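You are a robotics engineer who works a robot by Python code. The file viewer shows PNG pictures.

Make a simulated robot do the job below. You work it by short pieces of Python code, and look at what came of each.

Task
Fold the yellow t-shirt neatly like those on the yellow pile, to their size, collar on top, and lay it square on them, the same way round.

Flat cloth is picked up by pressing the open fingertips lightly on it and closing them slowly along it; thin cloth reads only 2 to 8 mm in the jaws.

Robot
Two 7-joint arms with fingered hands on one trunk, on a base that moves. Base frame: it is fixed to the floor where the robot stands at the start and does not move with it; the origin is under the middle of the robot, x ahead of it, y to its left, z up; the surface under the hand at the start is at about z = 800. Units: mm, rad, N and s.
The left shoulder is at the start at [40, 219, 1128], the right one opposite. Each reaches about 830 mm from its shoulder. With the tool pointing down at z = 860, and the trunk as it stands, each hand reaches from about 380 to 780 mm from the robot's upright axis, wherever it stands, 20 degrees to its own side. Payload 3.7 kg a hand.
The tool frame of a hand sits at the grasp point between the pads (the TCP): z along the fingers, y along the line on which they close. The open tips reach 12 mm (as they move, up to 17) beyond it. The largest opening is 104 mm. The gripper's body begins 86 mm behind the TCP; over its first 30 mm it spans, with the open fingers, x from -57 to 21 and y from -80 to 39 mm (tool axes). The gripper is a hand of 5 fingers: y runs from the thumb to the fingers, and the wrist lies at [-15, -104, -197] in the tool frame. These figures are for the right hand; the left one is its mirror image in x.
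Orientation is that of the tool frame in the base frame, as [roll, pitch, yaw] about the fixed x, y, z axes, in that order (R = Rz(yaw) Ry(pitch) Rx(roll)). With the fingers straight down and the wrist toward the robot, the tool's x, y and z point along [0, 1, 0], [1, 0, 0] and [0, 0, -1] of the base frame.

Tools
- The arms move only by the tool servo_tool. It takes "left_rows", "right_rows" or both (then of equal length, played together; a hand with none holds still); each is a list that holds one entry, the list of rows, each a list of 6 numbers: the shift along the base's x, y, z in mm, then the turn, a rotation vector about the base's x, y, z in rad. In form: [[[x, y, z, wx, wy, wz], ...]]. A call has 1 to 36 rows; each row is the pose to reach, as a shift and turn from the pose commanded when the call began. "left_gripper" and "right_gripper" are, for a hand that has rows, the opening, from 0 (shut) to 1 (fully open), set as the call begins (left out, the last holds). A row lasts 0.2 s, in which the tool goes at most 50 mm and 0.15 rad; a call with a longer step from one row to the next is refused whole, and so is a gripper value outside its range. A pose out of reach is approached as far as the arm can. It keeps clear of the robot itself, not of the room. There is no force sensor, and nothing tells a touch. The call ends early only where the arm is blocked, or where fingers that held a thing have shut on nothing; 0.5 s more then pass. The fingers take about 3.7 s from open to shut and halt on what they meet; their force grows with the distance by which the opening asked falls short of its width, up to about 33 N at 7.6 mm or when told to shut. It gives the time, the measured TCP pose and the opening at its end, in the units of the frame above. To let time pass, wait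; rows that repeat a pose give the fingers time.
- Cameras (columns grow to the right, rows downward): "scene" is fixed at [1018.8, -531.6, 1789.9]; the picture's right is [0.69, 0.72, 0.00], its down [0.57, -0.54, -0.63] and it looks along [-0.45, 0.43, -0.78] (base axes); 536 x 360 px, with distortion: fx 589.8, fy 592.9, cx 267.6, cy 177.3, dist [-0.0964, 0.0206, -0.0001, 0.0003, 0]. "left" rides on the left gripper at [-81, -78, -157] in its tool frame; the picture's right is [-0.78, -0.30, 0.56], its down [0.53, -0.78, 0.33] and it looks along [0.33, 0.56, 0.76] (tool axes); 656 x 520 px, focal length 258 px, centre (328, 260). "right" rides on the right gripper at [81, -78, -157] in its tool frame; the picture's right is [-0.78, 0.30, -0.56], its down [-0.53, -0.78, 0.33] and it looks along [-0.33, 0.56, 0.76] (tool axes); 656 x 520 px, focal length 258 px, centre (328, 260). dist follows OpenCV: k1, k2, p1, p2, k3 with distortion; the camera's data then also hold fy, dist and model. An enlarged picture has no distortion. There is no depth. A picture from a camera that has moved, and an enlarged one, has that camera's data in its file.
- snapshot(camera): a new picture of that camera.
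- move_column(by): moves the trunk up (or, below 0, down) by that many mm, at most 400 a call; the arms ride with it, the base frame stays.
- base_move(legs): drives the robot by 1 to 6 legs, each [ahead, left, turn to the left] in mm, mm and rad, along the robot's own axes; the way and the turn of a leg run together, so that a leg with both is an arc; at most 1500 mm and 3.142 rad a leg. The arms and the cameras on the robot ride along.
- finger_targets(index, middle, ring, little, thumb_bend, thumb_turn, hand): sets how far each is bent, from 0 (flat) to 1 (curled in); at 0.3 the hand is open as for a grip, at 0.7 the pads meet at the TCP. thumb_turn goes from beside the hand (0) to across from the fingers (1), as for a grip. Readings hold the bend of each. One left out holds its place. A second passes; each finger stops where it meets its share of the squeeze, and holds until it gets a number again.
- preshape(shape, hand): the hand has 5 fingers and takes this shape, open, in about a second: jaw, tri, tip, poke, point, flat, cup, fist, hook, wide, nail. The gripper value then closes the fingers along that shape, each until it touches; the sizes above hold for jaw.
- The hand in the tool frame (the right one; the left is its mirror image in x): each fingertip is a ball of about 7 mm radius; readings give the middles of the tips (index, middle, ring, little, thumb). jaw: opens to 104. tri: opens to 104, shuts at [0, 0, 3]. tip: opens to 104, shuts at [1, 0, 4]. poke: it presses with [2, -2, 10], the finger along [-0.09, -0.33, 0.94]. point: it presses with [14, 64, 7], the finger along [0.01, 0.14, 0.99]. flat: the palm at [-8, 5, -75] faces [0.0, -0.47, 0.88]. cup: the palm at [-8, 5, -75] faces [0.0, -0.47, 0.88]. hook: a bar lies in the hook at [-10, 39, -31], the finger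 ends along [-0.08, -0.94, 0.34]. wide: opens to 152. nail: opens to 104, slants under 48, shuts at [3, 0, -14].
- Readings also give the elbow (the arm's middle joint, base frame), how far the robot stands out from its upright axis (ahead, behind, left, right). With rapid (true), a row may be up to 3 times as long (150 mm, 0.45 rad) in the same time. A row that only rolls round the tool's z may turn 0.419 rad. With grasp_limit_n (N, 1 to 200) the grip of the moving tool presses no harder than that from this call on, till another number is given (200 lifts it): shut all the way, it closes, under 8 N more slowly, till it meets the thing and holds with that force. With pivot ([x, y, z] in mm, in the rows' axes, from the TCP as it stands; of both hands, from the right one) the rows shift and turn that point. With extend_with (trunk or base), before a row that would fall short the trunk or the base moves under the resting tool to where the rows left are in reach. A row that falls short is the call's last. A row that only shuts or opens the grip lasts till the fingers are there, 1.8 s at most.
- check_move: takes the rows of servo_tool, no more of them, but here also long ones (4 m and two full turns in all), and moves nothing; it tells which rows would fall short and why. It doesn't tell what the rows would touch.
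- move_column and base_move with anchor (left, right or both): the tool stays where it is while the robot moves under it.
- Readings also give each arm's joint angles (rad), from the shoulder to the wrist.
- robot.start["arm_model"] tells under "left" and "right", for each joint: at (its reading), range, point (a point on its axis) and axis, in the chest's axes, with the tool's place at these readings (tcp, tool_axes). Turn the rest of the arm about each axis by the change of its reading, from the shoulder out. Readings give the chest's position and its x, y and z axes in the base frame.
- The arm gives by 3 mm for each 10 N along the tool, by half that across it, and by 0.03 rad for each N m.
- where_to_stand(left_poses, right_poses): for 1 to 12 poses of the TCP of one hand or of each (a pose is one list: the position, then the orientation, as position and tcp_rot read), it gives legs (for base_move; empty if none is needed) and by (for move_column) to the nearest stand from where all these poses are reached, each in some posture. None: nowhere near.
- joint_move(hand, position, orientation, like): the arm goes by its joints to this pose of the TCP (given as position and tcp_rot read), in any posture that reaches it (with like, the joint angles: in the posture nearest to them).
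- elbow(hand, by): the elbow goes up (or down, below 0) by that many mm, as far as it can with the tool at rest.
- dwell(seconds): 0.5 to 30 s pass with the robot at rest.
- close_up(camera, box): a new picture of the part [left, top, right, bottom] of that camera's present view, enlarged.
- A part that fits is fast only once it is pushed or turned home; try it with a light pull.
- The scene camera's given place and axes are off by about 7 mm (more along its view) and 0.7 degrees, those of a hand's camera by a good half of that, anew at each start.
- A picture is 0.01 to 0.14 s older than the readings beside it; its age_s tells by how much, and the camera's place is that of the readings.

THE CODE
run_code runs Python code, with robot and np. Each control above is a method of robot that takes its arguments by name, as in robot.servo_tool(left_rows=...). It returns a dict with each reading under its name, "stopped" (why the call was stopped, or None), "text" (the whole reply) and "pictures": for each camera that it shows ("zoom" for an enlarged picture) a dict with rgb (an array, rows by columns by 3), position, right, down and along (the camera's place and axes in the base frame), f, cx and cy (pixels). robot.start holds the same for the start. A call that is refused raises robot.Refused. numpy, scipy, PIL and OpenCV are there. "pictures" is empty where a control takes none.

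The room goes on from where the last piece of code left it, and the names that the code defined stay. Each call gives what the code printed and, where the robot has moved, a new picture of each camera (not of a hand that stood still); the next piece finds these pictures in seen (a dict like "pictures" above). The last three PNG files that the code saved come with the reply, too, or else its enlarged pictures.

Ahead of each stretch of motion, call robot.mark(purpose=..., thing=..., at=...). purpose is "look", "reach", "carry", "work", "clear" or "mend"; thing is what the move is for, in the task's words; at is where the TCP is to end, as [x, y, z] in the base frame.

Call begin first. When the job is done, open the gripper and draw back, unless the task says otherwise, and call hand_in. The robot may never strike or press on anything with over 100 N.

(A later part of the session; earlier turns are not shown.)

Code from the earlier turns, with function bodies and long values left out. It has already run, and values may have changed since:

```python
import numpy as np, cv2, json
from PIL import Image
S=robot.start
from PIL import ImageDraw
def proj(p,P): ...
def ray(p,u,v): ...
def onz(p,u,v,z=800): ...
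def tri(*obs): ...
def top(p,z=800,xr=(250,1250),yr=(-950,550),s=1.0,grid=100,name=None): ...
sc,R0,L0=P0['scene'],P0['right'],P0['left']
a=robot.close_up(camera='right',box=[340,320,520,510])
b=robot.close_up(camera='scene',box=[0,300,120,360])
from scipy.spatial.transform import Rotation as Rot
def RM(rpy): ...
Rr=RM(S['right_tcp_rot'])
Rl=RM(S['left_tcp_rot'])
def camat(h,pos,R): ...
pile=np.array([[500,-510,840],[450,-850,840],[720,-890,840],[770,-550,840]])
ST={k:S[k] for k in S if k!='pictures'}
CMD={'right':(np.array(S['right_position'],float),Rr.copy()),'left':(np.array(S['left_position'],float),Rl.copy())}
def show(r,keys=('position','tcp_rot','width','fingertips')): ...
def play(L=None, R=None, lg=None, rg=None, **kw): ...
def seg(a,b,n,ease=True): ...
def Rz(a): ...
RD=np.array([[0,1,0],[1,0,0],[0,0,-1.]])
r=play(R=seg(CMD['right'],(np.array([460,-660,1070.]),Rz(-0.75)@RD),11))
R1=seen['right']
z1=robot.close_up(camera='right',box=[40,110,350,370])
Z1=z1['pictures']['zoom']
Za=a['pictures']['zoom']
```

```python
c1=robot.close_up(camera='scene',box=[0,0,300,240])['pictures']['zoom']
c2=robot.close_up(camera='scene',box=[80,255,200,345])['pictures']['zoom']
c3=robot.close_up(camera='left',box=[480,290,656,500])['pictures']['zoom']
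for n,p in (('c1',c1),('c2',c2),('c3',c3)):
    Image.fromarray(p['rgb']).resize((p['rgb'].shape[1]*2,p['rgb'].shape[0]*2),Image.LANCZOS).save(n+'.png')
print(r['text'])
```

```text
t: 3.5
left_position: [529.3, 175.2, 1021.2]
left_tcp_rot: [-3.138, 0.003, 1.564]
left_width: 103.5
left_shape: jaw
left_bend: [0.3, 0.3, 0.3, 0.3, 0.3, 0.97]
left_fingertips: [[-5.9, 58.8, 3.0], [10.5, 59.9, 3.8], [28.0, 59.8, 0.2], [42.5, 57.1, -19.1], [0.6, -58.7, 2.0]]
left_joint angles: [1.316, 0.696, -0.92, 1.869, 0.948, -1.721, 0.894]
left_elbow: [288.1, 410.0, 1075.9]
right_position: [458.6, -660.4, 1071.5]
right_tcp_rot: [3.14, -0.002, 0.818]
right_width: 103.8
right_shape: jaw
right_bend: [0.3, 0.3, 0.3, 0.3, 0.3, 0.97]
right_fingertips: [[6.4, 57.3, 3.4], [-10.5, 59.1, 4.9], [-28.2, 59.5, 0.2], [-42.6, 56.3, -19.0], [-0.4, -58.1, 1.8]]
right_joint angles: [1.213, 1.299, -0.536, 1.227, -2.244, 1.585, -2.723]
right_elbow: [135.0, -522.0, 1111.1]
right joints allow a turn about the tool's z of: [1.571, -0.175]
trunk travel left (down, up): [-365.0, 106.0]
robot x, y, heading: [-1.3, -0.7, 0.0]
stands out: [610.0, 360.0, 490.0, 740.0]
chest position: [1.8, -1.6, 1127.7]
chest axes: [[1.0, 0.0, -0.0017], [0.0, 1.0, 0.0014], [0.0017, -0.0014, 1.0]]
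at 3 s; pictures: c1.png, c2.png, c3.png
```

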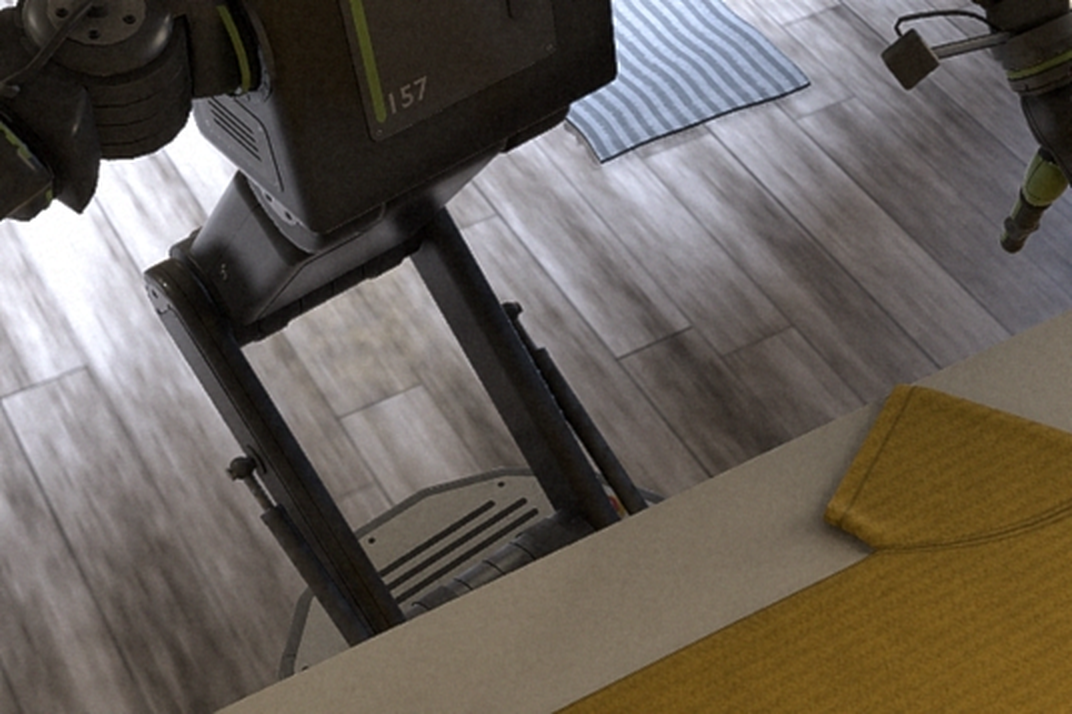

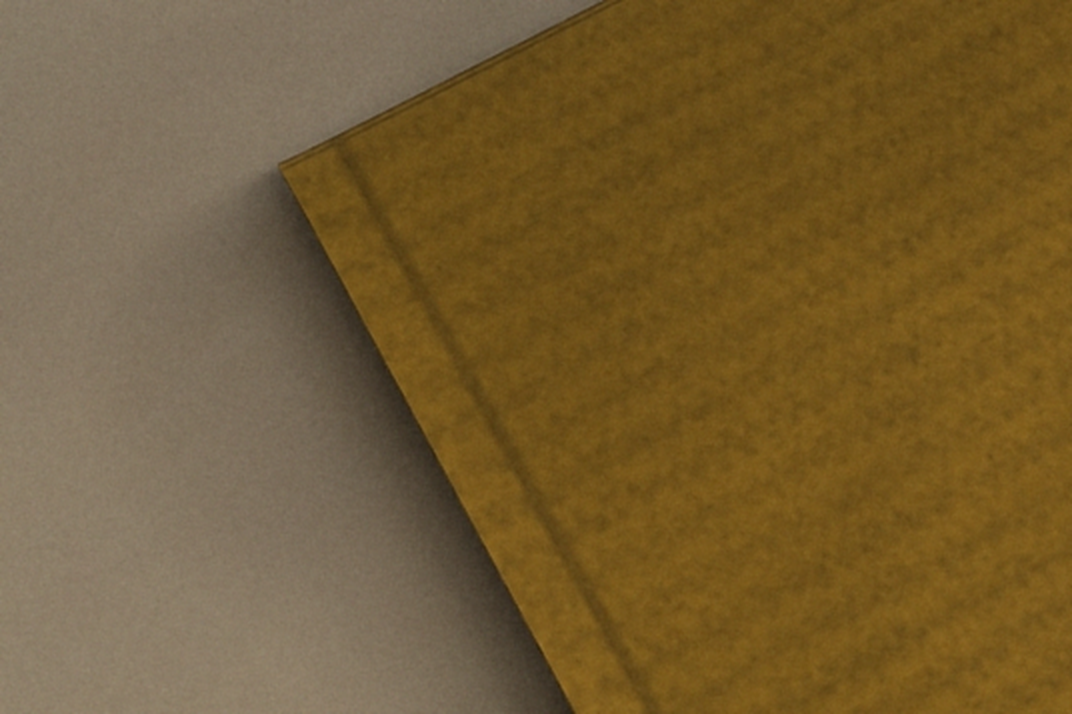

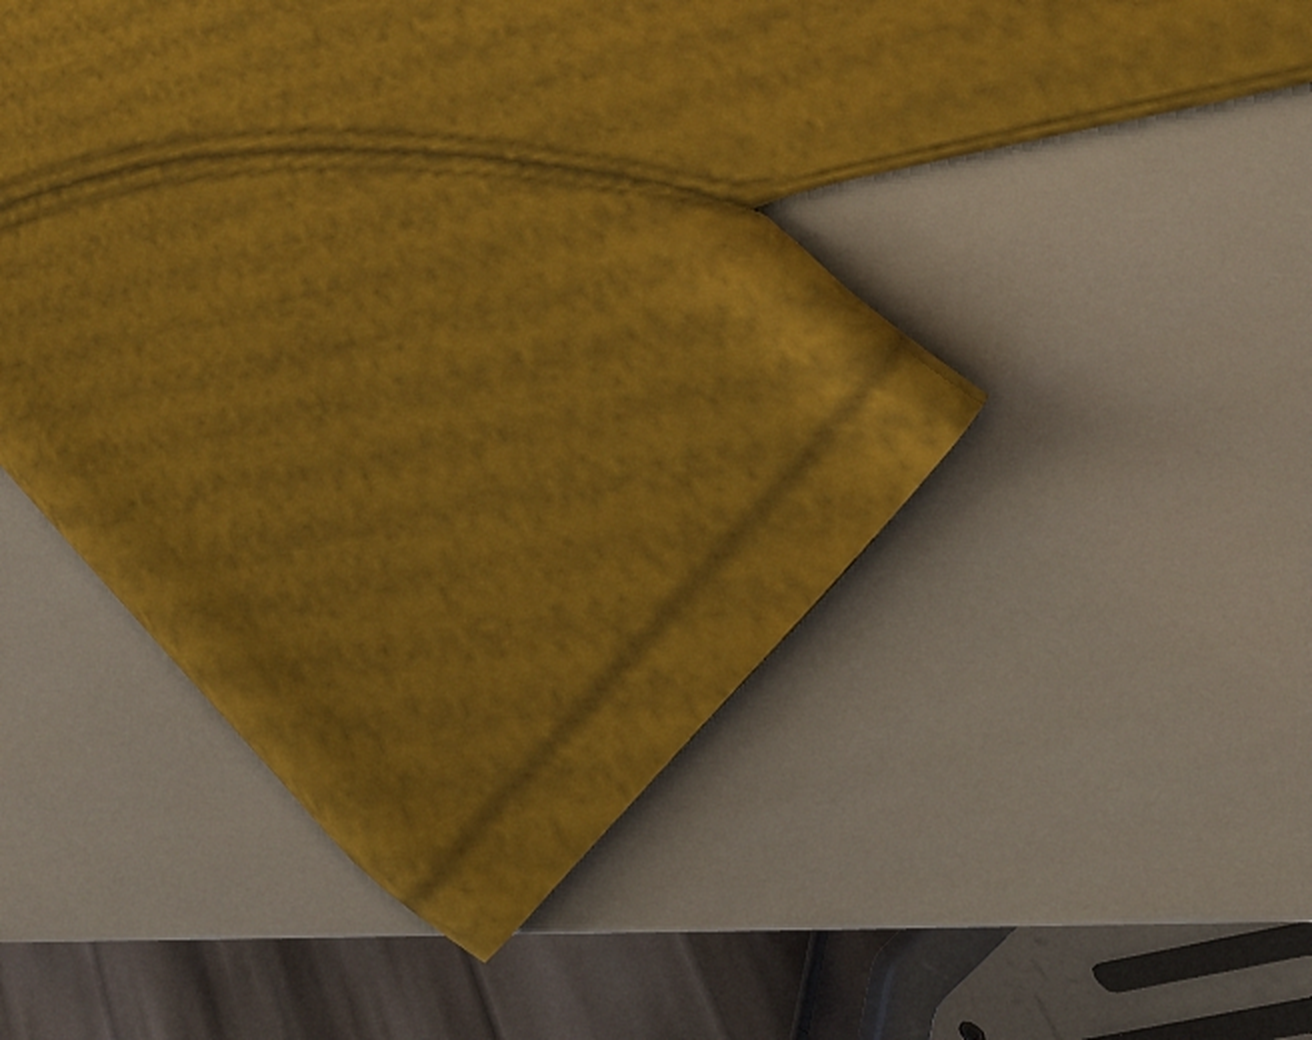

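```python
from scipy.optimize import least_squares
def sym(p,a,b):
    f=lambda X:np.r_[proj(p,[X[0],-X[1],X[2]])-np.array(a)/2,proj(p,[X[0],X[1],X[2]])-np.array(b)/2]
    s=least_squares(f,[0,100,700]);return s.x.round(),np.abs(s.fun).max().round(1)
print('strut top',sym(c1,(240,467),(511,310)))
print('chest',sym(c1,(318,235),(617,75)))
print('bar inner top',sym(c1,(243,345),(412,255)))
print('knee',sym(c1,(402,612),(560,515)))
# dense tie points between rectified views
def rect(p,z,xr,yr,s): return np.array(top(p,z=z,xr=xr,yr=yr,s=s,grid=0))
zs=robot.close_up(camera='scene',box=[280,210,440,330])['pictures']['zoom']
zl=robot.close_up(camera='left',box=[380,100,540,230])['pictures']['zoom']
ims=[top(p,z=802,xr=(600,830),yr=(-120,140),s=2.2,grid=50) for p in (zs,zl,R0)]
W=Image.new('RGB',(sum(i.width for i in ims),ims[0].height));x=0
for i in ims:W.paste(i,(x,0));x+=i.width
W.save('w.png')
```

```text
strut top (array([-221.,  171.,  456.]), np.float64(1.2))
chest (array([ 74., 140., 941.]), np.float64(0.7))
bar inner top (array([-286.,  103.,  537.]), np.float64(1.1))
knee (array([-87., 106., 273.]), np.float64(1.7))
at 3 s; pictures: w.png
```

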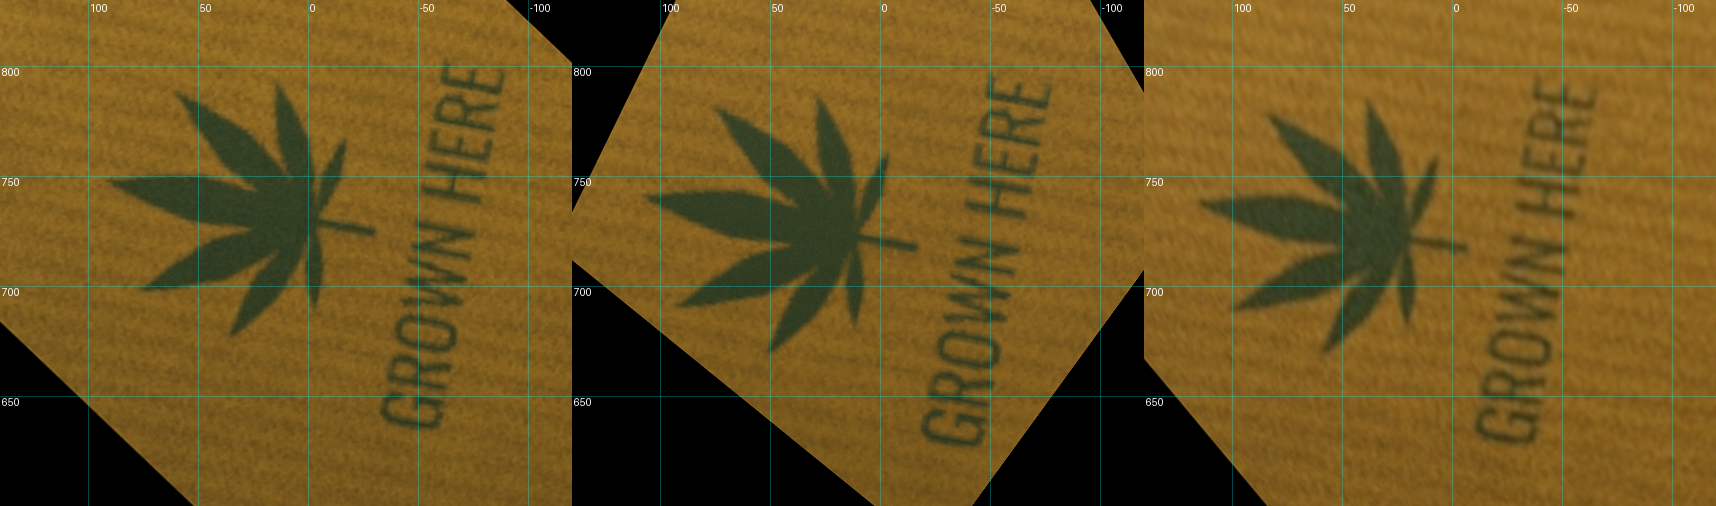

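```python
TH=np.radians(-10.2)
U=np.array([np.cos(TH),np.sin(TH),0]);V=np.array([-np.sin(TH),np.cos(TH),0]);ZZ=np.array([0,0,1.])
def B(u,v,z): return U*u+V*v+ZZ*z
def T(p): p=np.asarray(p,float);return np.array([p@U,p@V,p[2]])
def Ori(yaw=0,pitch=0,roll=0):
    # degrees; pitch>0: fingers point ahead (along the hand's own heading); roll>0: fingers point to its left
    return Rz(TH+np.radians(yaw))@Rot.from_rotvec([0,-np.radians(pitch),0]).as_matrix()@Rot.from_rotvec([np.radians(roll),0,0]).as_matrix()@RD
def topT(p,z=803,ur=(280,1150),vr=(-800,520),s=1.1,grid=50,name=None):
    us=ur[1]-np.arange(int((ur[1]-ur[0])*s))/s;vs=vr[1]-np.arange(int((vr[1]-vr[0])*s))/s
    Vv,Uu=np.meshgrid(vs,us)
    Pw=Uu[...,None]*U+Vv[...,None]*V+ZZ*z
    uv=np.nan_to_num(proj(p,Pw),nan=-10).astype(np.float32)
    I=Image.fromarray(cv2.remap(p['rgb'],uv[...,0],uv[...,1],cv2.INTER_CUBIC))
    if grid:
        D=ImageDraw.Draw(I,'RGBA')
        for x in range(int(np.ceil(ur[0]/grid)*grid),ur[1],grid):
            D.line([(0,(ur[1]-x)*s),(I.width,(ur[1]-x)*s)],fill=(0,255,255,60));D.text((2,(ur[1]-x)*s),str(x),fill=(255,255,255,255))
        for y in range(int(np.ceil(vr[0]/grid)*grid),vr[1],grid):
            D.line([((vr[1]-y)*s,0),((vr[1]-y)*s,I.height)],fill=(0,255,255,60));D.text(((vr[1]-y)*s+2,2),str(y),fill=(255,255,255,255))
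    if name:I.save(name)
    return I
AM=S['arm_model']
def fk(h,q):
    m=AM[h];R=np.eye(3);t=np.zeros(3);pts=[]
    for i in range(7):
        a=np.array(m['axis'][i]);a=a/np.linalg.norm(a);p=np.array(m['point'][i])
        pts.append(R@p+t)
        Ri=Rot.from_rotvec(a*(q[i]-m['at'][i])).as_matrix()
        t=R@(p-Ri@p)+t;R=R@Ri
    return R@np.array(m['tcp'])+t,R@np.array(m['tool_axes']).T,pts
def ik(h,pos,Rm,base,q0,zc=1127.5):
    # base=(u,v,heading rel. table in deg)
    Rb=Rz(TH+np.radians(base[2]));pc=B(base[0],base[1],zc)+Rb@np.array([4,0,0])
    p=Rb.T@(pos-pc);M=Rb.T@Rm;rg=np.array(AM[h]['range']);lo,hi=rg[:,0]+.05,rg[:,1]-.05
    q0=np.clip(q0,lo+1e-3,hi-1e-3)
    def f(q):
        a,b_,_=fk(h,q);return np.r_[(a-p),200*Rot.from_matrix(b_@M.T).as_rotvec(),1.5*(q-q0)]
    s=least_squares(f,q0,bounds=(lo,hi));e=s.fun
    el=Rb@fk(h,s.x)[2][3]+pc
    return s.x,np.linalg.norm(e[:3]),np.degrees(np.linalg.norm(e[3:6])/200),T(el)
def trial(h,poses,base,q0=None,zc=1127.5):
    q=np.array(ST[h+'_joint angles'] if q0 is None else q0)
    for (u,v,z),o in poses:
        q,ep,er,el=ik(h,B(u,v,z),Ori(*o),base,q,zc)
        print(h,(u,v,z),o,'err %.1f %.1f'%(ep,er),q.round(2),el.round())
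    return q
print(fk('right',ST['right_joint angles'])[0]+ST['chest position'],ST['right_position'])
for base in [(0,48,0)]:
  for h,v in (('left',360),('right',-262)):
    q=trial(h,[((578,v,900),(0,0,0)),((578,v,810),(0,0,0)),((560,v,1100),(0,20,0)),((480,v,1310),(0,45,0)),((380,v,1320),(0,50,0)),((300,v,1300),(0,50,0)),((300,v,1220),(0,40,0))],base)
    trial(h,[((470,v,1150),(0,30,0)),((650,v,1000),(0,10,0)),((817,v,815),(0,0,0)),((817,v,815),(0,-20,0))],(170,48,0),q)
topT(L0,z=808,name='a.png');topT(R0,z=808,name='b.png');topT(Z1,z=852,ur=(520,920),vr=(-800,-340),s=2.2,name='c.png')
```

```text
[ 456.08270823 -659.89695655 1074.59403307] [458.6, -660.4, 1071.5]
left (578, 360, 900) (0, 0, 0) err 0.0 0.0 [ 1.05  0.94 -0.93  1.64  0.93 -1.24  0.59] [ 222.  514. 1039.]
left (578, 360, 810) (0, 0, 0) err 0.0 0.0 [ 0.9   0.91 -0.98  1.56  0.82 -1.05  0.62] [ 212.  507. 1007.]
left (560, 360, 1100) (0, 20, 0) err 0.0 0.0 [ 1.27  1.05 -0.76  1.9   0.95 -1.36  0.66] [ 207.  537. 1092.]
left (480, 360, 1310) (0, 45, 0) err 0.0 0.0 [ 1.58  1.1  -0.57  2.05  0.98 -1.48  0.68] [ 195.  545. 1147.]
left (380, 360, 1320) (0, 50, 0) err 0.0 0.0 [ 1.62  1.31 -0.41  2.29  1.18 -1.53  0.8 ] [ 131.  572. 1151.]
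left (300, 360, 1300) (0, 50, 0) err 0.0 0.0 [ 1.72  1.6  -0.34  2.44  1.48 -1.46  0.87] [  38.  585. 1147.]
left (300, 360, 1220) (0, 40, 0) err 13.2 4.2 [ 1.71  1.77 -0.54  2.46  1.64 -1.34  0.79] [ -14.  580. 1137.]
left (470, 360, 1150) (0, 30, 0) err 23.5 7.3 [ 1.67  1.84 -0.71  2.46  1.7  -1.3   0.7 ] [ 137.  577. 1136.]
left (650, 360, 1000) (0, 10, 0) err 0.0 0.0 [ 1.3   1.33 -1.1   2.16  1.03 -1.22  0.87] [ 304.  571. 1112.]
left (817, 360, 815) (0, 0, 0) err 0.0 0.0 [ 1.17  0.76 -1.25  1.2   0.99 -0.92  0.52] [ 437.  473. 1039.]
left (817, 360, 815) (0, -20, 0) err 0.0 0.0 [ 1.3   0.47 -1.2   0.64  1.19 -1.23  0.14] [ 494.  394. 1058.]
right (578, -262, 900) (0, 0, 0) err 0.0 0.0 [ 0.93  0.87 -0.74  1.64 -2.29  1.33 -2.62] [ 223. -404. 1012.]
right (578, -262, 810) (0, 0, 0) err 0.0 0.0 [ 0.78  0.84 -0.78  1.56 -2.39  1.13 -2.6 ] [ 208. -398.  980.]
right (560, -262, 1100) (0, 20, 0) err 0.0 0.0 [ 1.15  0.97 -0.58  1.9  -2.26  1.45 -2.54] [ 220. -427. 1067.]
right (480, -262, 1310) (0, 45, 0) err 0.0 0.0 [ 1.49  1.   -0.41  2.05 -2.22  1.57 -2.52] [ 219. -434. 1132.]
right (380, -262, 1320) (0, 50, 0) err 0.0 0.0 [ 1.5   1.17 -0.21  2.3  -2.02  1.67 -2.4 ] [ 170. -461. 1139.]
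right (300, -262, 1300) (0, 50, 0) err 0.0 0.0 [ 1.44  1.26  0.09  2.45 -1.76  1.82 -2.31] [ 138. -473. 1136.]
right (300, -262, 1220) (0, 40, 0) err 13.5 4.3 [ 1.14  1.18  0.33  2.46 -1.66  1.96 -2.35] [ 154. -466. 1098.]
right (470, -262, 1150) (0, 30, 0) err 23.8 7.4 [ 0.79  1.16  0.51  2.46 -1.61  1.96 -2.4 ] [ 307. -466. 1058.]
right (650, -262, 1000) (0, 10, 0) err 0.0 0.0 [ 0.64  0.91 -0.17  2.16 -2.31  1.65 -2.59] [ 345. -419.  981.]
right (817, -262, 815) (0, 0, 0) err 0.0 0.0 [ 0.82  0.53 -0.48  1.21 -2.55  1.2  -2.93] [ 429. -322.  952.]
right (817, -262, 815) (0, -20, 0) err 1.0 0.4 [ 1.4   0.5  -1.55  0.66 -1.68  1.12 -2.95] [ 496. -305. 1081.]
at 3 s; pictures: a.png, b.png, c.png
```

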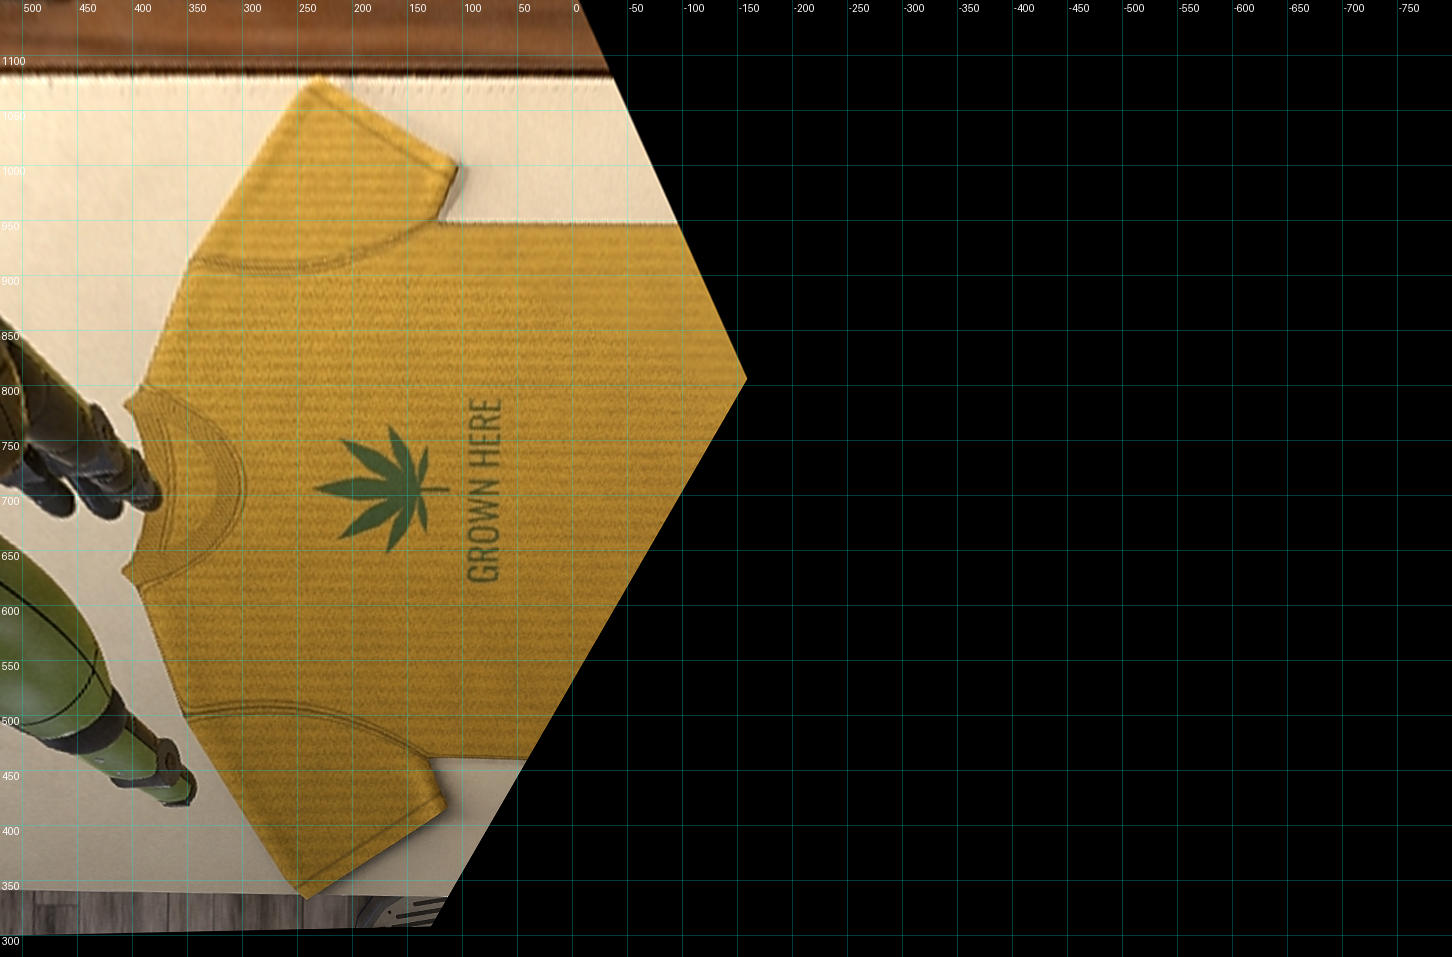

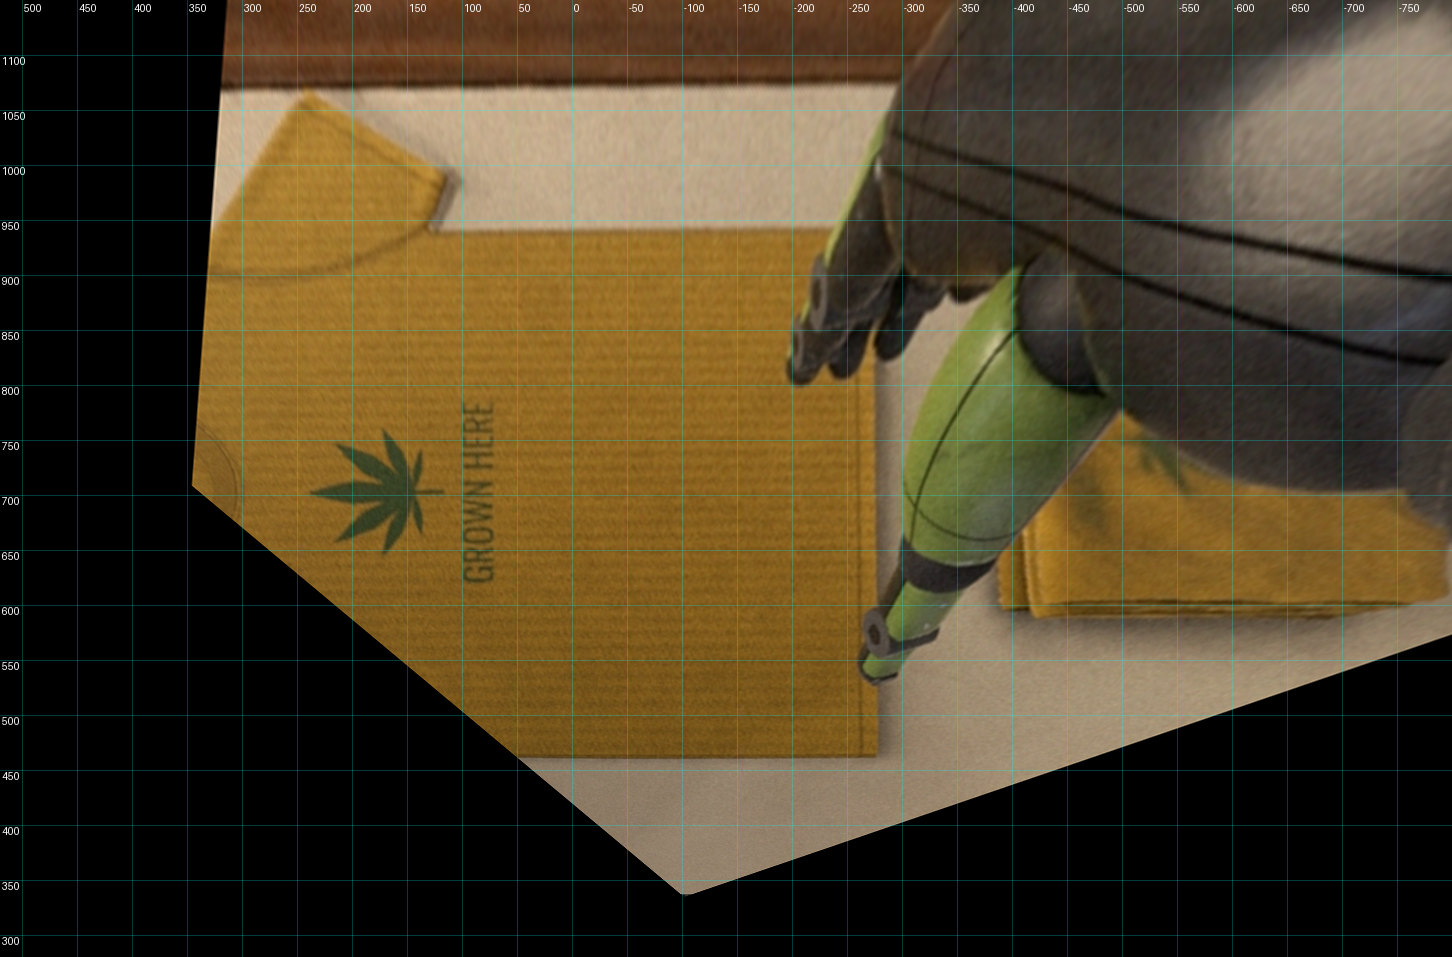

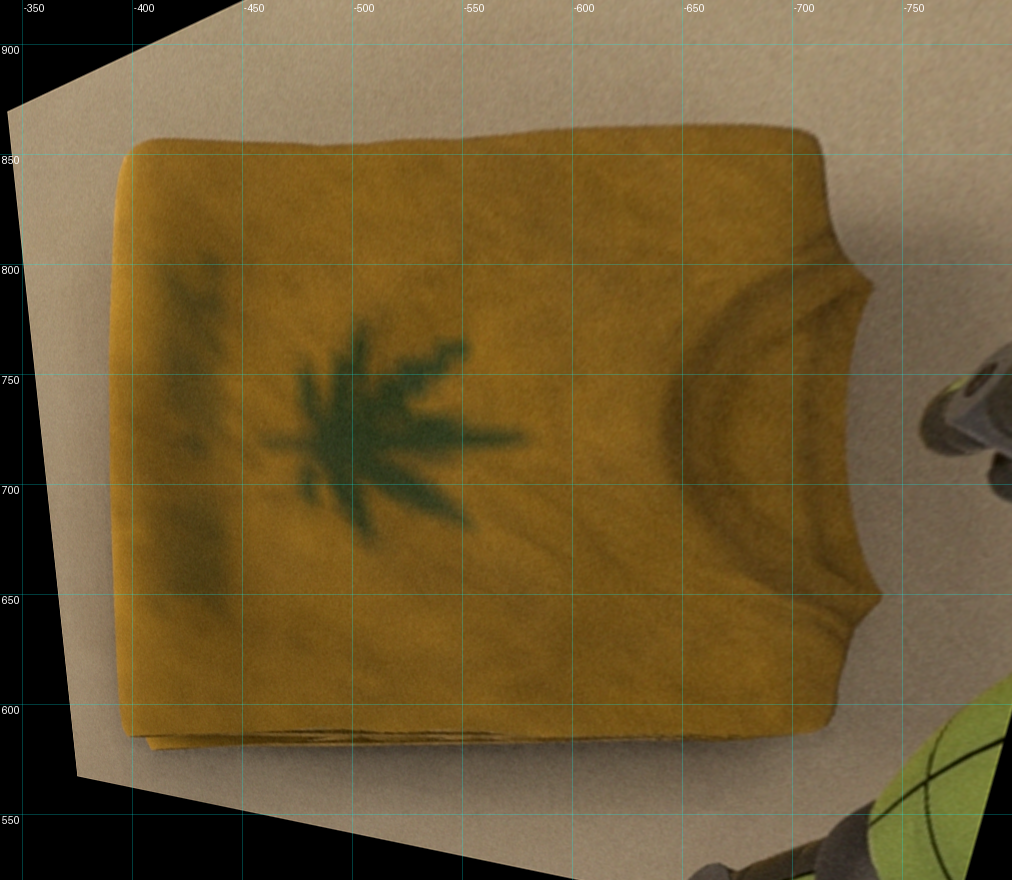

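```python
for ub in (-40,-70):
  print('ub',ub)
  for h,v in (('left',352),('right',-255)):
    q=trial(h,[((567,v,900),(0,0,0)),((567,v,810),(0,0,0)),((600,v,1100),(0,10,0)),((520,v,1310),(0,35,0)),((380,v,1320),(0,35,0)),((300,v,1310),(0,35,0)),((300,v,1210),(0,22,0)),((380,v,1150),(0,15,0)),((560,v,1020),(0,8,0))],(ub,48,0))
    trial(h,[((560,v,1020),(0,8,0)),((700,v,910),(0,0,0)),((822,v,815),(0,-20,0))],(190,48,0),q)
w=robot.where_to_stand(left_poses=[[*B(822,352,815),*Rot.from_matrix(Ori(0,-20)).as_euler('xyz')]],right_poses=[[*B(822,-255,815),*Rot.from_matrix(Ori(0,-20)).as_euler('xyz')]])
print(w['text'])
```

```text
ub -40
left (567, 352, 900) (0, 0, 0) err 0.0 0.0 [ 1.09  0.84 -0.94  1.51  0.91 -1.24  0.54] [ 205.  494. 1037.]
left (567, 352, 810) (0, 0, 0) err 0.0 0.0 [ 0.95  0.82 -0.99  1.43  0.82 -1.05  0.57] [ 195.  487. 1004.]
left (600, 352, 1100) (0, 10, 0) err 0.0 0.0 [ 1.46  0.76 -0.87  1.39  0.96 -1.43  0.44] [ 242.  474. 1115.]
left (520, 352, 1310) (0, 35, 0) err 0.0 0.0 [ 1.7   0.86 -0.71  1.67  0.93 -1.52  0.52] [ 215.  499. 1172.]
left (380, 352, 1320) (0, 35, 0) err 0.0 0.0 [ 1.8   1.04 -0.57  2.02  1.18 -1.79  0.69] [ 163.  536. 1183.]
left (300, 352, 1310) (0, 35, 0) err 0.0 0.0 [ 1.87  1.14 -0.47  2.19  1.39 -1.92  0.8 ] [ 129.  553. 1186.]
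left (300, 352, 1210) (0, 22, 0) err 0.0 0.0 [ 1.65  1.34 -0.51  2.33  1.52 -1.79  0.88] [  81.  574. 1152.]
left (380, 352, 1150) (0, 15, 0) err 0.0 0.0 [ 1.46  1.26 -0.67  2.21  1.31 -1.65  0.81] [ 111.  566. 1132.]
left (560, 352, 1020) (0, 8, 0) err 0.0 0.0 [ 1.29  0.92 -0.93  1.64  0.98 -1.34  0.59] [ 201.  511. 1084.]
left (560, 352, 1020) (0, 8, 0) err 4.0 1.3 [ 1.28  1.58 -0.93  2.46  1.25 -1.3   0.93] [ 247.  585. 1136.]
left (700, 352, 910) (0, 0, 0) err 0.0 0.0 [ 1.16  1.15 -1.13  1.94  0.99 -1.21  0.8 ] [ 368.  550. 1077.]
left (822, 352, 815) (0, -20, 0) err 0.0 0.0 [ 1.25  0.54 -1.17  0.81  1.14 -1.26  0.24] [ 502.  414. 1048.]
right (567, -255, 900) (0, 0, 0) err 0.0 0.0 [ 0.99  0.78 -0.76  1.51 -2.31  1.32 -2.67] [ 206. -384. 1012.]
right (567, -255, 810) (0, 0, 0) err 0.0 0.0 [ 0.84  0.75 -0.79  1.43 -2.39  1.12 -2.66] [ 191. -378.  979.]
right (600, -255, 1100) (0, 10, 0) err 0.0 0.0 [ 1.38  0.7  -0.7   1.39 -2.28  1.51 -2.76] [ 251. -365. 1096.]
right (520, -255, 1310) (0, 35, 0) err 0.0 0.0 [ 1.62  0.78 -0.56  1.67 -2.29  1.6  -2.68] [ 232. -387. 1158.]
right (380, -255, 1320) (0, 35, 0) err 0.0 0.0 [ 1.7   0.94 -0.41  2.02 -2.05  1.9  -2.5 ] [ 190. -423. 1171.]
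right (300, -255, 1310) (0, 35, 0) err 0.0 0.0 [ 1.83  1.11 -0.41  2.19 -1.78  1.96 -2.34] [ 140. -451. 1184.]
right (300, -255, 1210) (0, 22, 0) err 0.0 0.0 [ 1.58  1.31 -0.42  2.33 -1.63  1.83 -2.26] [  91. -475. 1148.]
right (380, -255, 1150) (0, 15, 0) err 0.0 0.0 [ 1.4   1.23 -0.59  2.22 -1.85  1.69 -2.34] [ 119. -466. 1125.]
right (560, -255, 1020) (0, 8, 0) err 0.0 0.0 [ 1.25  0.9  -0.86  1.64 -2.19  1.37 -2.57] [ 204. -410. 1074.]
right (560, -255, 1020) (0, 8, 0) err 4.1 1.3 [ 1.2   1.58 -0.85  2.46 -1.89  1.3  -2.21] [ 248. -488. 1136.]
right (700, -255, 910) (0, 0, 0) err 0.0 0.0 [ 1.1   1.14 -1.07  1.94 -2.17  1.23 -2.35] [ 368. -452. 1070.]
right (822, -255, 815) (0, -20, 0) err 0.0 0.0 [ 1.24  0.53 -1.12  0.81 -2.03  1.28 -2.91] [ 501. -316. 1044.]
ub -70
left (567, 352, 900) (0, 0, 0) err 0.0 0.0 [ 1.14  0.76 -0.95  1.35  0.91 -1.21  0.47] [ 196.  474. 1039.]
left (567, 352, 810) (0, 0, 0) err 0.0 0.0 [ 1.    0.73 -0.99  1.27  0.84 -1.02  0.48] [ 186.  466. 1004.]
left (600, 352, 1100) (0, 10, 0) err 0.0 0.0 [ 1.5   0.68 -0.89  1.22  0.94 -1.38  0.37] [ 229.  454. 1123.]
left (520, 352, 1310) (0, 35, 0) err 0.0 0.0 [ 1.71  0.81 -0.74  1.56  0.9  -1.46  0.48] [ 196.  487. 1175.]
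left (380, 352, 1320) (0, 35, 0) err 0.0 0.0 [ 1.77  1.01 -0.61  1.96  1.11 -1.73  0.65] [ 143.  530. 1180.]
left (300, 352, 1310) (0, 35, 0) err 0.0 0.0 [ 1.82  1.12 -0.51  2.14  1.3  -1.86  0.77] [ 109.  549. 1182.]
left (300, 352, 1210) (0, 22, 0) err 0.0 0.0 [ 1.61  1.29 -0.54  2.28  1.42 -1.77  0.84] [  70.  569. 1149.]
left (380, 352, 1150) (0, 15, 0) err 0.0 0.0 [ 1.45  1.19 -0.7   2.13  1.23 -1.65  0.77] [ 103.  557. 1128.]
left (560, 352, 1020) (0, 8, 0) err 0.0 0.0 [ 1.32  0.84 -0.94  1.5   0.96 -1.31  0.52] [ 191.  493. 1084.]
left (560, 352, 1020) (0, 8, 0) err 4.0 1.3 [ 1.3   1.58 -0.94  2.46  1.25 -1.3   0.93] [ 248.  585. 1136.]
left (700, 352, 910) (0, 0, 0) err 0.0 0.0 [ 1.17  1.15 -1.15  1.94  0.99 -1.21  0.81] [ 368.  550. 1079.]
left (822, 352, 815) (0, -20, 0) err 0.0 0.0 [ 1.26  0.54 -1.18  0.81  1.15 -1.26  0.24] [ 502.  414. 1049.]
right (567, -255, 900) (0, 0, 0) err 0.0 0.0 [ 1.05  0.7  -0.77  1.35 -2.32  1.29 -2.74] [ 197. -365. 1016.]
right (567, -255, 810) (0, 0, 0) err 0.0 0.0 [ 0.91  0.67 -0.8   1.27 -2.39  1.09 -2.74] [ 183. -357.  982.]
right (600, -255, 1100) (0, 10, 0) err 0.0 0.0 [ 1.43  0.62 -0.72  1.22 -2.3   1.45 -2.83] [ 236. -345. 1105.]
right (520, -255, 1310) (0, 35, 0) err 0.0 0.0 [ 1.63  0.73 -0.58  1.56 -2.33  1.53 -2.73] [ 213. -375. 1160.]
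right (380, -255, 1320) (0, 35, 0) err 0.0 0.0 [ 1.67  0.91 -0.44  1.96 -2.11  1.84 -2.55] [ 170. -416. 1167.]
right (300, -255, 1310) (0, 35, 0) err 0.0 0.0 [ 1.74  1.04 -0.37  2.15 -1.89  1.96 -2.4 ] [ 134. -440. 1175.]
right (300, -255, 1210) (0, 22, 0) err 0.0 0.0 [ 1.46  1.18 -0.34  2.28 -1.77  1.89 -2.32] [ 100. -461. 1133.]
right (380, -255, 1150) (0, 15, 0) err 0.0 0.0 [ 1.31  1.1  -0.5   2.13 -1.97  1.75 -2.41] [ 124. -449. 1106.]
right (560, -255, 1020) (0, 8, 0) err 0.0 0.0 [ 1.22  0.78 -0.76  1.5  -2.27  1.39 -2.68] [ 197. -384. 1061.]
right (560, -255, 1020) (0, 8, 0) err 4.1 1.3 [ 1.14  1.58 -0.79  2.46 -1.89  1.3  -2.21] [ 248. -488. 1136.]
right (700, -255, 910) (0, 0, 0) err 0.0 0.0 [ 1.06  1.13 -1.02  1.94 -2.17  1.25 -2.37] [ 368. -451. 1065.]
right (822, -255, 815) (0, -20, 0) err 0.0 0.0 [ 1.22  0.52 -1.08  0.81 -2.06  1.29 -2.92] [ 501. -314. 1041.]
legs: [[375.0, 75.0, 0.0]]
by: 0.0
at 3 s; pictures: scene
```

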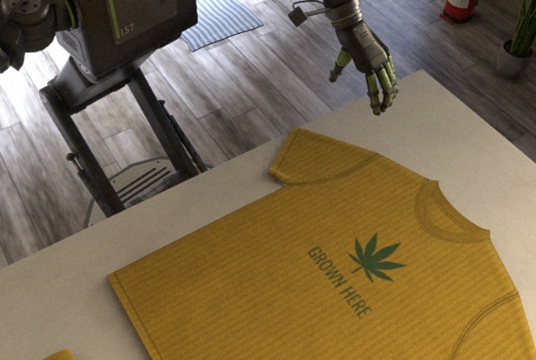

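```python
def sync(r):
    ST.update({k:r[k] for k in r if k!='pictures'})
    for h in ('left','right'): CMD[h]=(np.array(r[h+'_position'],float),RM(r[h+'_tcp_rot']))
def leg_to(u,v,hd):
    x,y,th=ST['robot x, y, heading'];tg=B(u,v,0);a=TH+np.radians(hd)-th
    d=Rz(-(th+a/2))@(tg-np.array([x,y,0]))
    if abs(a)>1e-3:d=d*(a/2)/np.sin(a/2)
    return [float(d[0]),float(d[1]),float(a)]
def showT(r):
    print('t',r.get('t'),'stopped',r.get('stopped'),'base',T([*r['robot x, y, heading'][:2],0]).round(1)[:2],round(np.degrees(r['robot x, y, heading'][2]-TH),1))
    for h in ('left','right'):
        print(h,T(r[h+'_position']).round(1),'cmd',T(CMD[h][0]).round(1),'w',r[h+'_width'],'tips',r[h+'_fingertips'])
robot.mark(purpose='reach',thing='yellow t-shirt',at=B(567,352,900).tolist())
lg=leg_to(-30,48,0);print(lg)
r=robot.base_move(legs=[lg]);sync(r);showT(r);print(r['pictures'].keys())
R2=robot.snapshot(camera='right')['pictures']['right'];L2=robot.snapshot(camera='left')['pictures']['left']
r=play(L=seg(CMD['left'],(B(567,352,890),Ori()),11),R=seg(CMD['right'],(B(567,-255,905),Ori()),11),lg=0.7,rg=0.7)
showT(r)
Image.fromarray(R2['rgb']).save('R2.png');Image.fromarray(L2['rgb']).save('L2.png')
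```

```text
[-24.41390453041264, 51.35738278807458, -0.1780235837034216]
t 5.2 stopped None base [-30.7  53. ] -0.1
left [ 500.8  224.4 1021.1] cmd [ 500.8  224.4 1021.1] w 103.5 tips [[-5.9, 58.8, 3.0], [10.5, 59.9, 3.8], [28.0, 59.8, 0.2], [42.5, 57.1, -19.1], [0.6, -58.7, 2.0]]
right [ 429.9 -610.6 1071.4] cmd [ 429.9 -610.6 1071.4] w 103.8 tips [[6.4, 57.3, 3.4], [-10.5, 59.1, 4.9], [-28.2, 59.5, 0.2], [-42.6, 56.3, -19.0], [-0.4, -58.1, 1.8]]
dict_keys([])
t 8.5 stopped None base [-30.7  52.9] -0.1
left [566.5 352.7 890.3] cmd [567. 352. 890.] w 71.3 tips [[-6.1, 43.7, 4.6], [11.0, 42.0, 4.0], [26.5, 43.5, 0.9], [43.2, 46.8, -14.1], [0.7, -43.8, 2.6]]
right [ 566.9 -255.8  904.9] cmd [ 567. -255.  905.] w 70.4 tips [[5.8, 42.9, 4.4], [-11.0, 44.2, 3.7], [-26.5, 44.3, -0.1], [-43.3, 46.1, -14.1], [-0.3, -43.6, 2.6]]
at 9 s; pictures: scene, right, left, R2.png, L2.png
```

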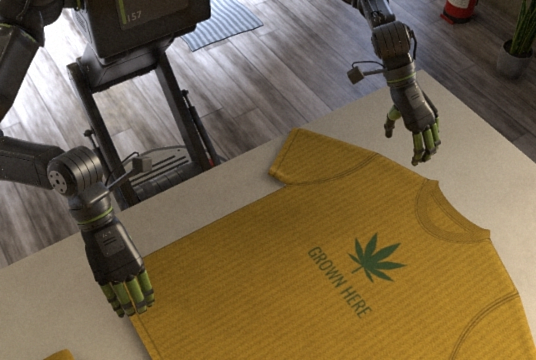

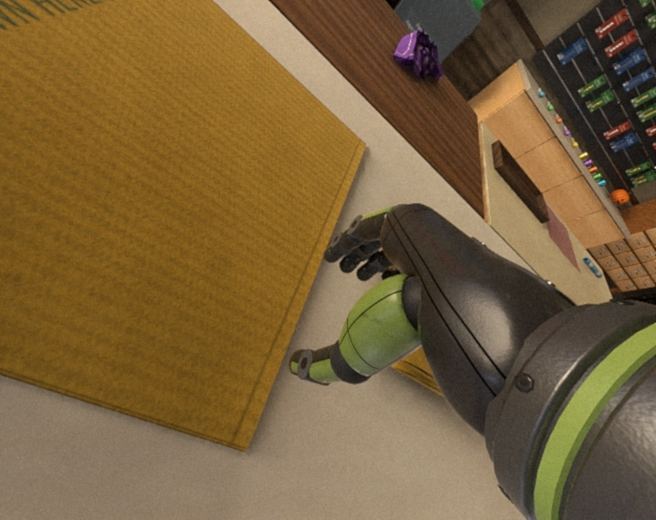

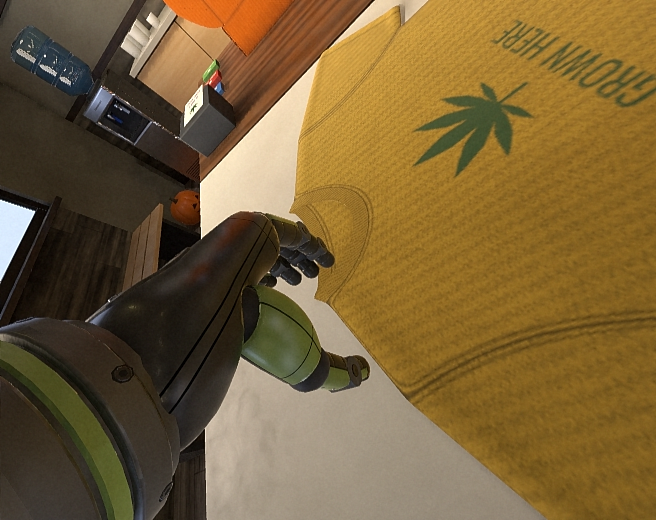

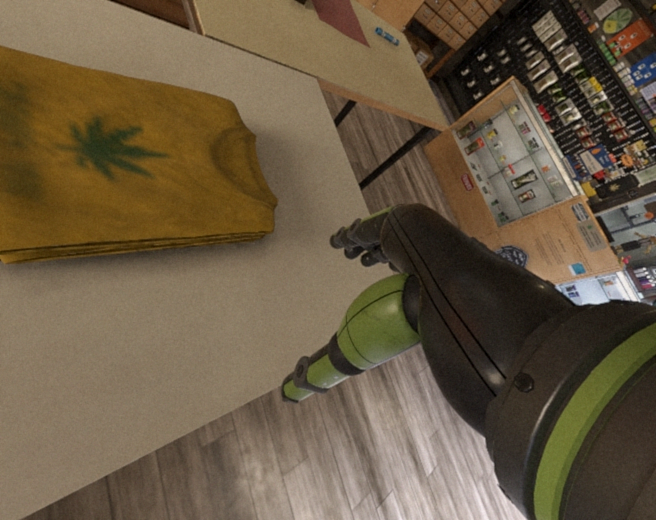

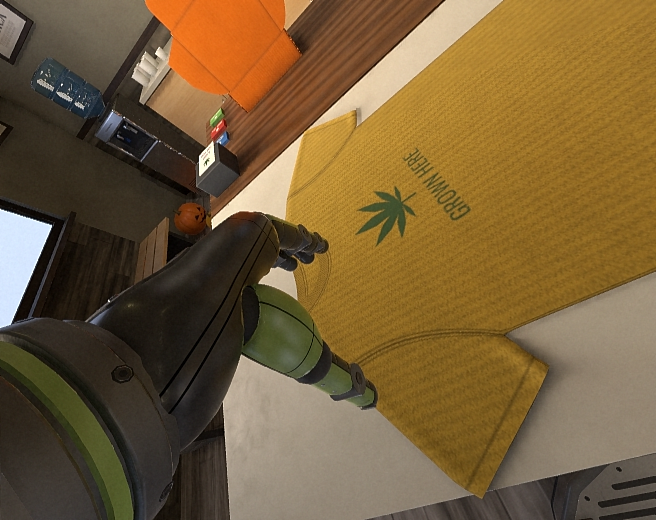

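```python
L3,R3,sc3=seen['left'],seen['right'],seen['scene']
def patch(p,u,v,z,hw=40,s=1.0):
    return cv2.GaussianBlur(np.array(topT(p,z=z,ur=(u-hw,u+hw),vr=(v-hw,v+hw),s=s,grid=0)).astype(np.float32),(0,0),1.0)
def sweep(pa,pb,u,v,zs,hw=40):
    o=[]
    for z in zs:
        A=patch(pa,u,v,z,hw);Bb=patch(pb,u,v,z,hw+8)
        m=cv2.matchTemplate(Bb,A,cv2.TM_CCOEFF_NORMED);j,i=np.unravel_index(m.argmax(),m.shape)
        def sub(a,b,c):return 0.5*(a-c)/(a-2*b+c)
        dj=sub(*m[j-1:j+2,i]) if 0<j<16 else 0;di=sub(*m[j,i-1:i+2]) if 0<i<16 else 0
        o.append((z,round(-(j+dj-8),1),round(-(i+di-8),1),round(float(m.max()),2)))
    return [tuple(map(float,x)) for x in o]
zs=[795,800,805,810,815]
print('L leaf',sweep(L0,L3,704,190,zs,55))
print('L text',sweep(L0,L3,704,80,zs,40))
print('L shoulder',sweep(L0,L3,500,335,zs,35))
print('L collar',sweep(L0,L3,790,380,zs,30))
print('R hem',sweep(R0,R3,465,-270,zs,25))
print('L2 leaf',sweep(L2,L3,704,190,zs,55))
print('LR leaf',sweep(R0,L3,704,190,zs,55))
print('pile',sweep(R1,R2,720,-520,[840,845,850,855,860],65))
print('pile',sweep(R1,R2,720,-700,[840,845,850,855,860],65))
topT(L3,z=805,ur=(420,850),vr=(100,480),s=2,name='a.png');topT(R3,z=805,ur=(420,1000),vr=(-400,100),s=1.6,name='b.png')
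```

```text
L leaf [(795.0, 1.4, -3.2, 0.99), (800.0, 0.7, -1.2, 0.99), (805.0, 0.0, 1.0, 1.0), (810.0, -0.7, 3.1, 0.99), (815.0, -1.5, 5.2, 0.99)]
L text [(795.0, 2.0, -4.9, 0.96), (800.0, 1.3, -2.3, 0.96), (805.0, 0.6, 0.3, 0.96), (810.0, -0.2, 2.9, 0.98), (815.0, -1.0, 5.6, 0.97)]
L shoulder [(795.0, -2.3, 0.3, 0.92), (800.0, -1.5, 1.1, 0.89), (805.0, -0.7, 1.6, 0.87), (810.0, -0.2, 2.4, 0.85), (815.0, 0.6, 3.0, 0.84)]
L collar [(795.0, 3.4, 0.9, 0.88), (800.0, 0.6, 1.1, 0.97), (805.0, -1.2, 1.2, 0.98), (810.0, -2.4, 1.5, 0.98), (815.0, -3.7, 1.8, 0.99)]
R hem [(795.0, -0.5, 0.5, 0.99), (800.0, -0.1, 0.2, 0.99), (805.0, 0.3, 0.0, 0.99), (810.0, 0.7, -0.3, 0.98), (815.0, 1.1, -0.6, 0.98)]
L2 leaf [(795.0, 1.9, -4.0, 0.99), (800.0, 1.2, -1.5, 0.99), (805.0, 0.6, 1.0, 0.99), (810.0, -0.1, 3.6, 0.99), (815.0, -0.8, 6.1, 0.99)]
LR leaf [(795.0, 6.4, -8.0, 0.58), (800.0, 5.2, -8.0, 0.85), (805.0, 3.8, -5.9, 0.99), (810.0, 2.4, 0.0, 0.99), (815.0, 1.0, 5.8, 0.99)]
pile [(840.0, 1.9, 1.6, 0.99), (845.0, 0.3, 1.0, 0.99), (850.0, -1.1, 0.5, 0.99), (855.0, -2.8, -0.1, 0.99), (860.0, -4.4, -0.5, 0.99)]
pile [(840.0, 0.6, 1.4, 0.97), (845.0, -0.8, 0.8, 0.98), (850.0, -2.7, 0.2, 0.96), (855.0, -4.0, -0.3, 0.94), (860.0, -5.7, -0.8, 0.92)]
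at 9 s; pictures: a.png, b.png
```

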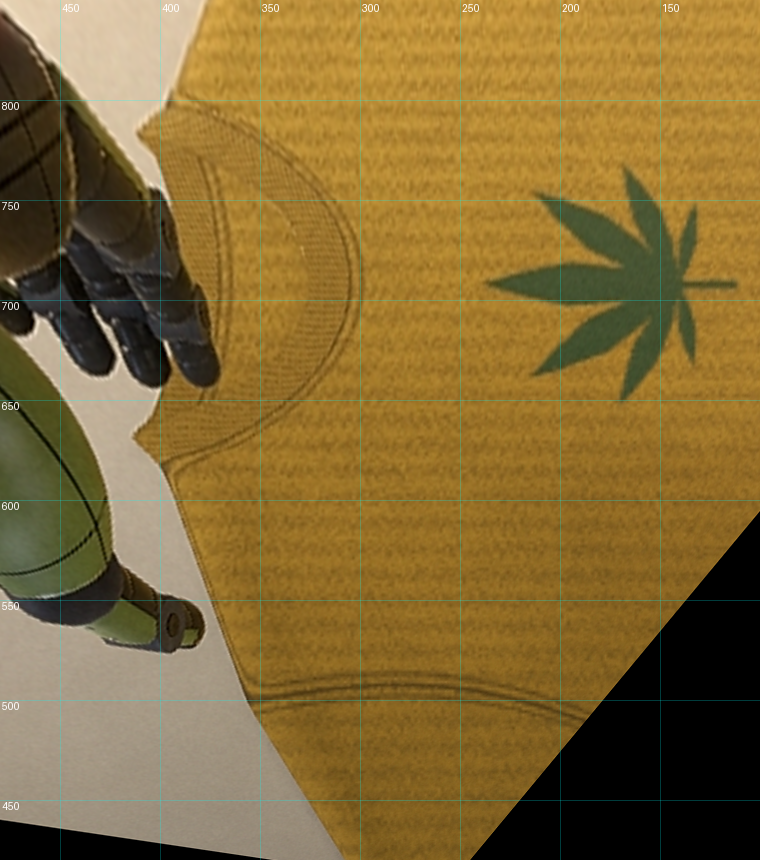

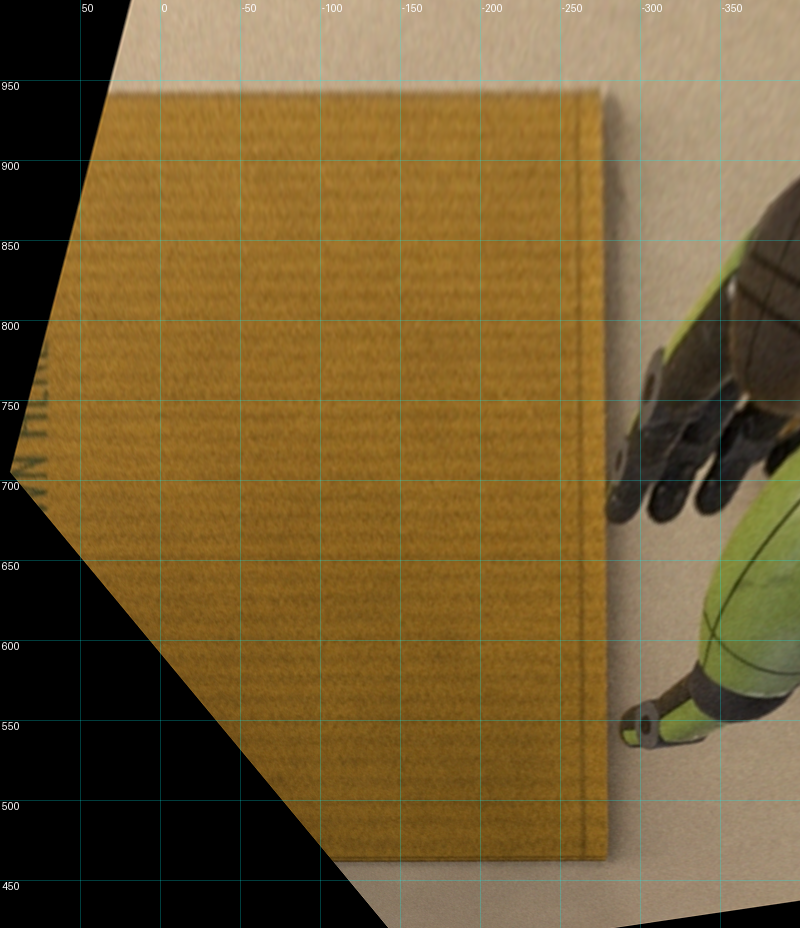

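```python
robot.mark(purpose='reach',thing='yellow t-shirt',at=B(570,350,812).tolist())
O=Ori(0,1.2)
L=seg(CMD['left'],(B(570,350,822),O),4)+[(B(570,350,z),O) for z in (817,814,812)]
R=seg(CMD['right'],(B(565,-255,822),O),4)+[(B(565,-255,z),O) for z in (817,814,812)]
r=play(L=L,R=R);showT(r);print(r['left_tcp_rot'],r['right_tcp_rot'],Rot.from_matrix(O).as_euler('xyz'),r['left_bend'],r['right_bend'])
zl=robot.close_up(camera='left',box=[260,200,440,420]);zr=robot.close_up(camera='right',box=[220,200,400,420])
```

```text
t 10.4 stopped None base [-30.7  52.9] -0.1
left [569.3 350.2 813.8] cmd [570. 350. 812.] w 71.9 tips [[-6.1, 43.8, 4.8], [10.9, 44.0, 4.4], [26.5, 43.5, 0.9], [43.2, 46.8, -14.1], [0.7, -43.8, 2.6]]
right [ 564.8 -255.5  812. ] cmd [ 565. -255.  812.] w 70.7 tips [[5.8, 42.9, 4.4], [-11.0, 44.2, 3.7], [-26.5, 44.3, -0.1], [-43.3, 46.1, -14.1], [-0.3, -43.6, 2.6]]
[3.122, 0.002, 1.391] [3.12, 0.002, 1.391] [3.1206487  0.         1.39277274] [0.42, 0.42, 0.42, 0.42, 0.43, 0.99] [0.42, 0.42, 0.42, 0.42, 0.44, 0.99]
at 10 s; pictures: scene, right, left, 033_zoom.png, 034_zoom.png
```

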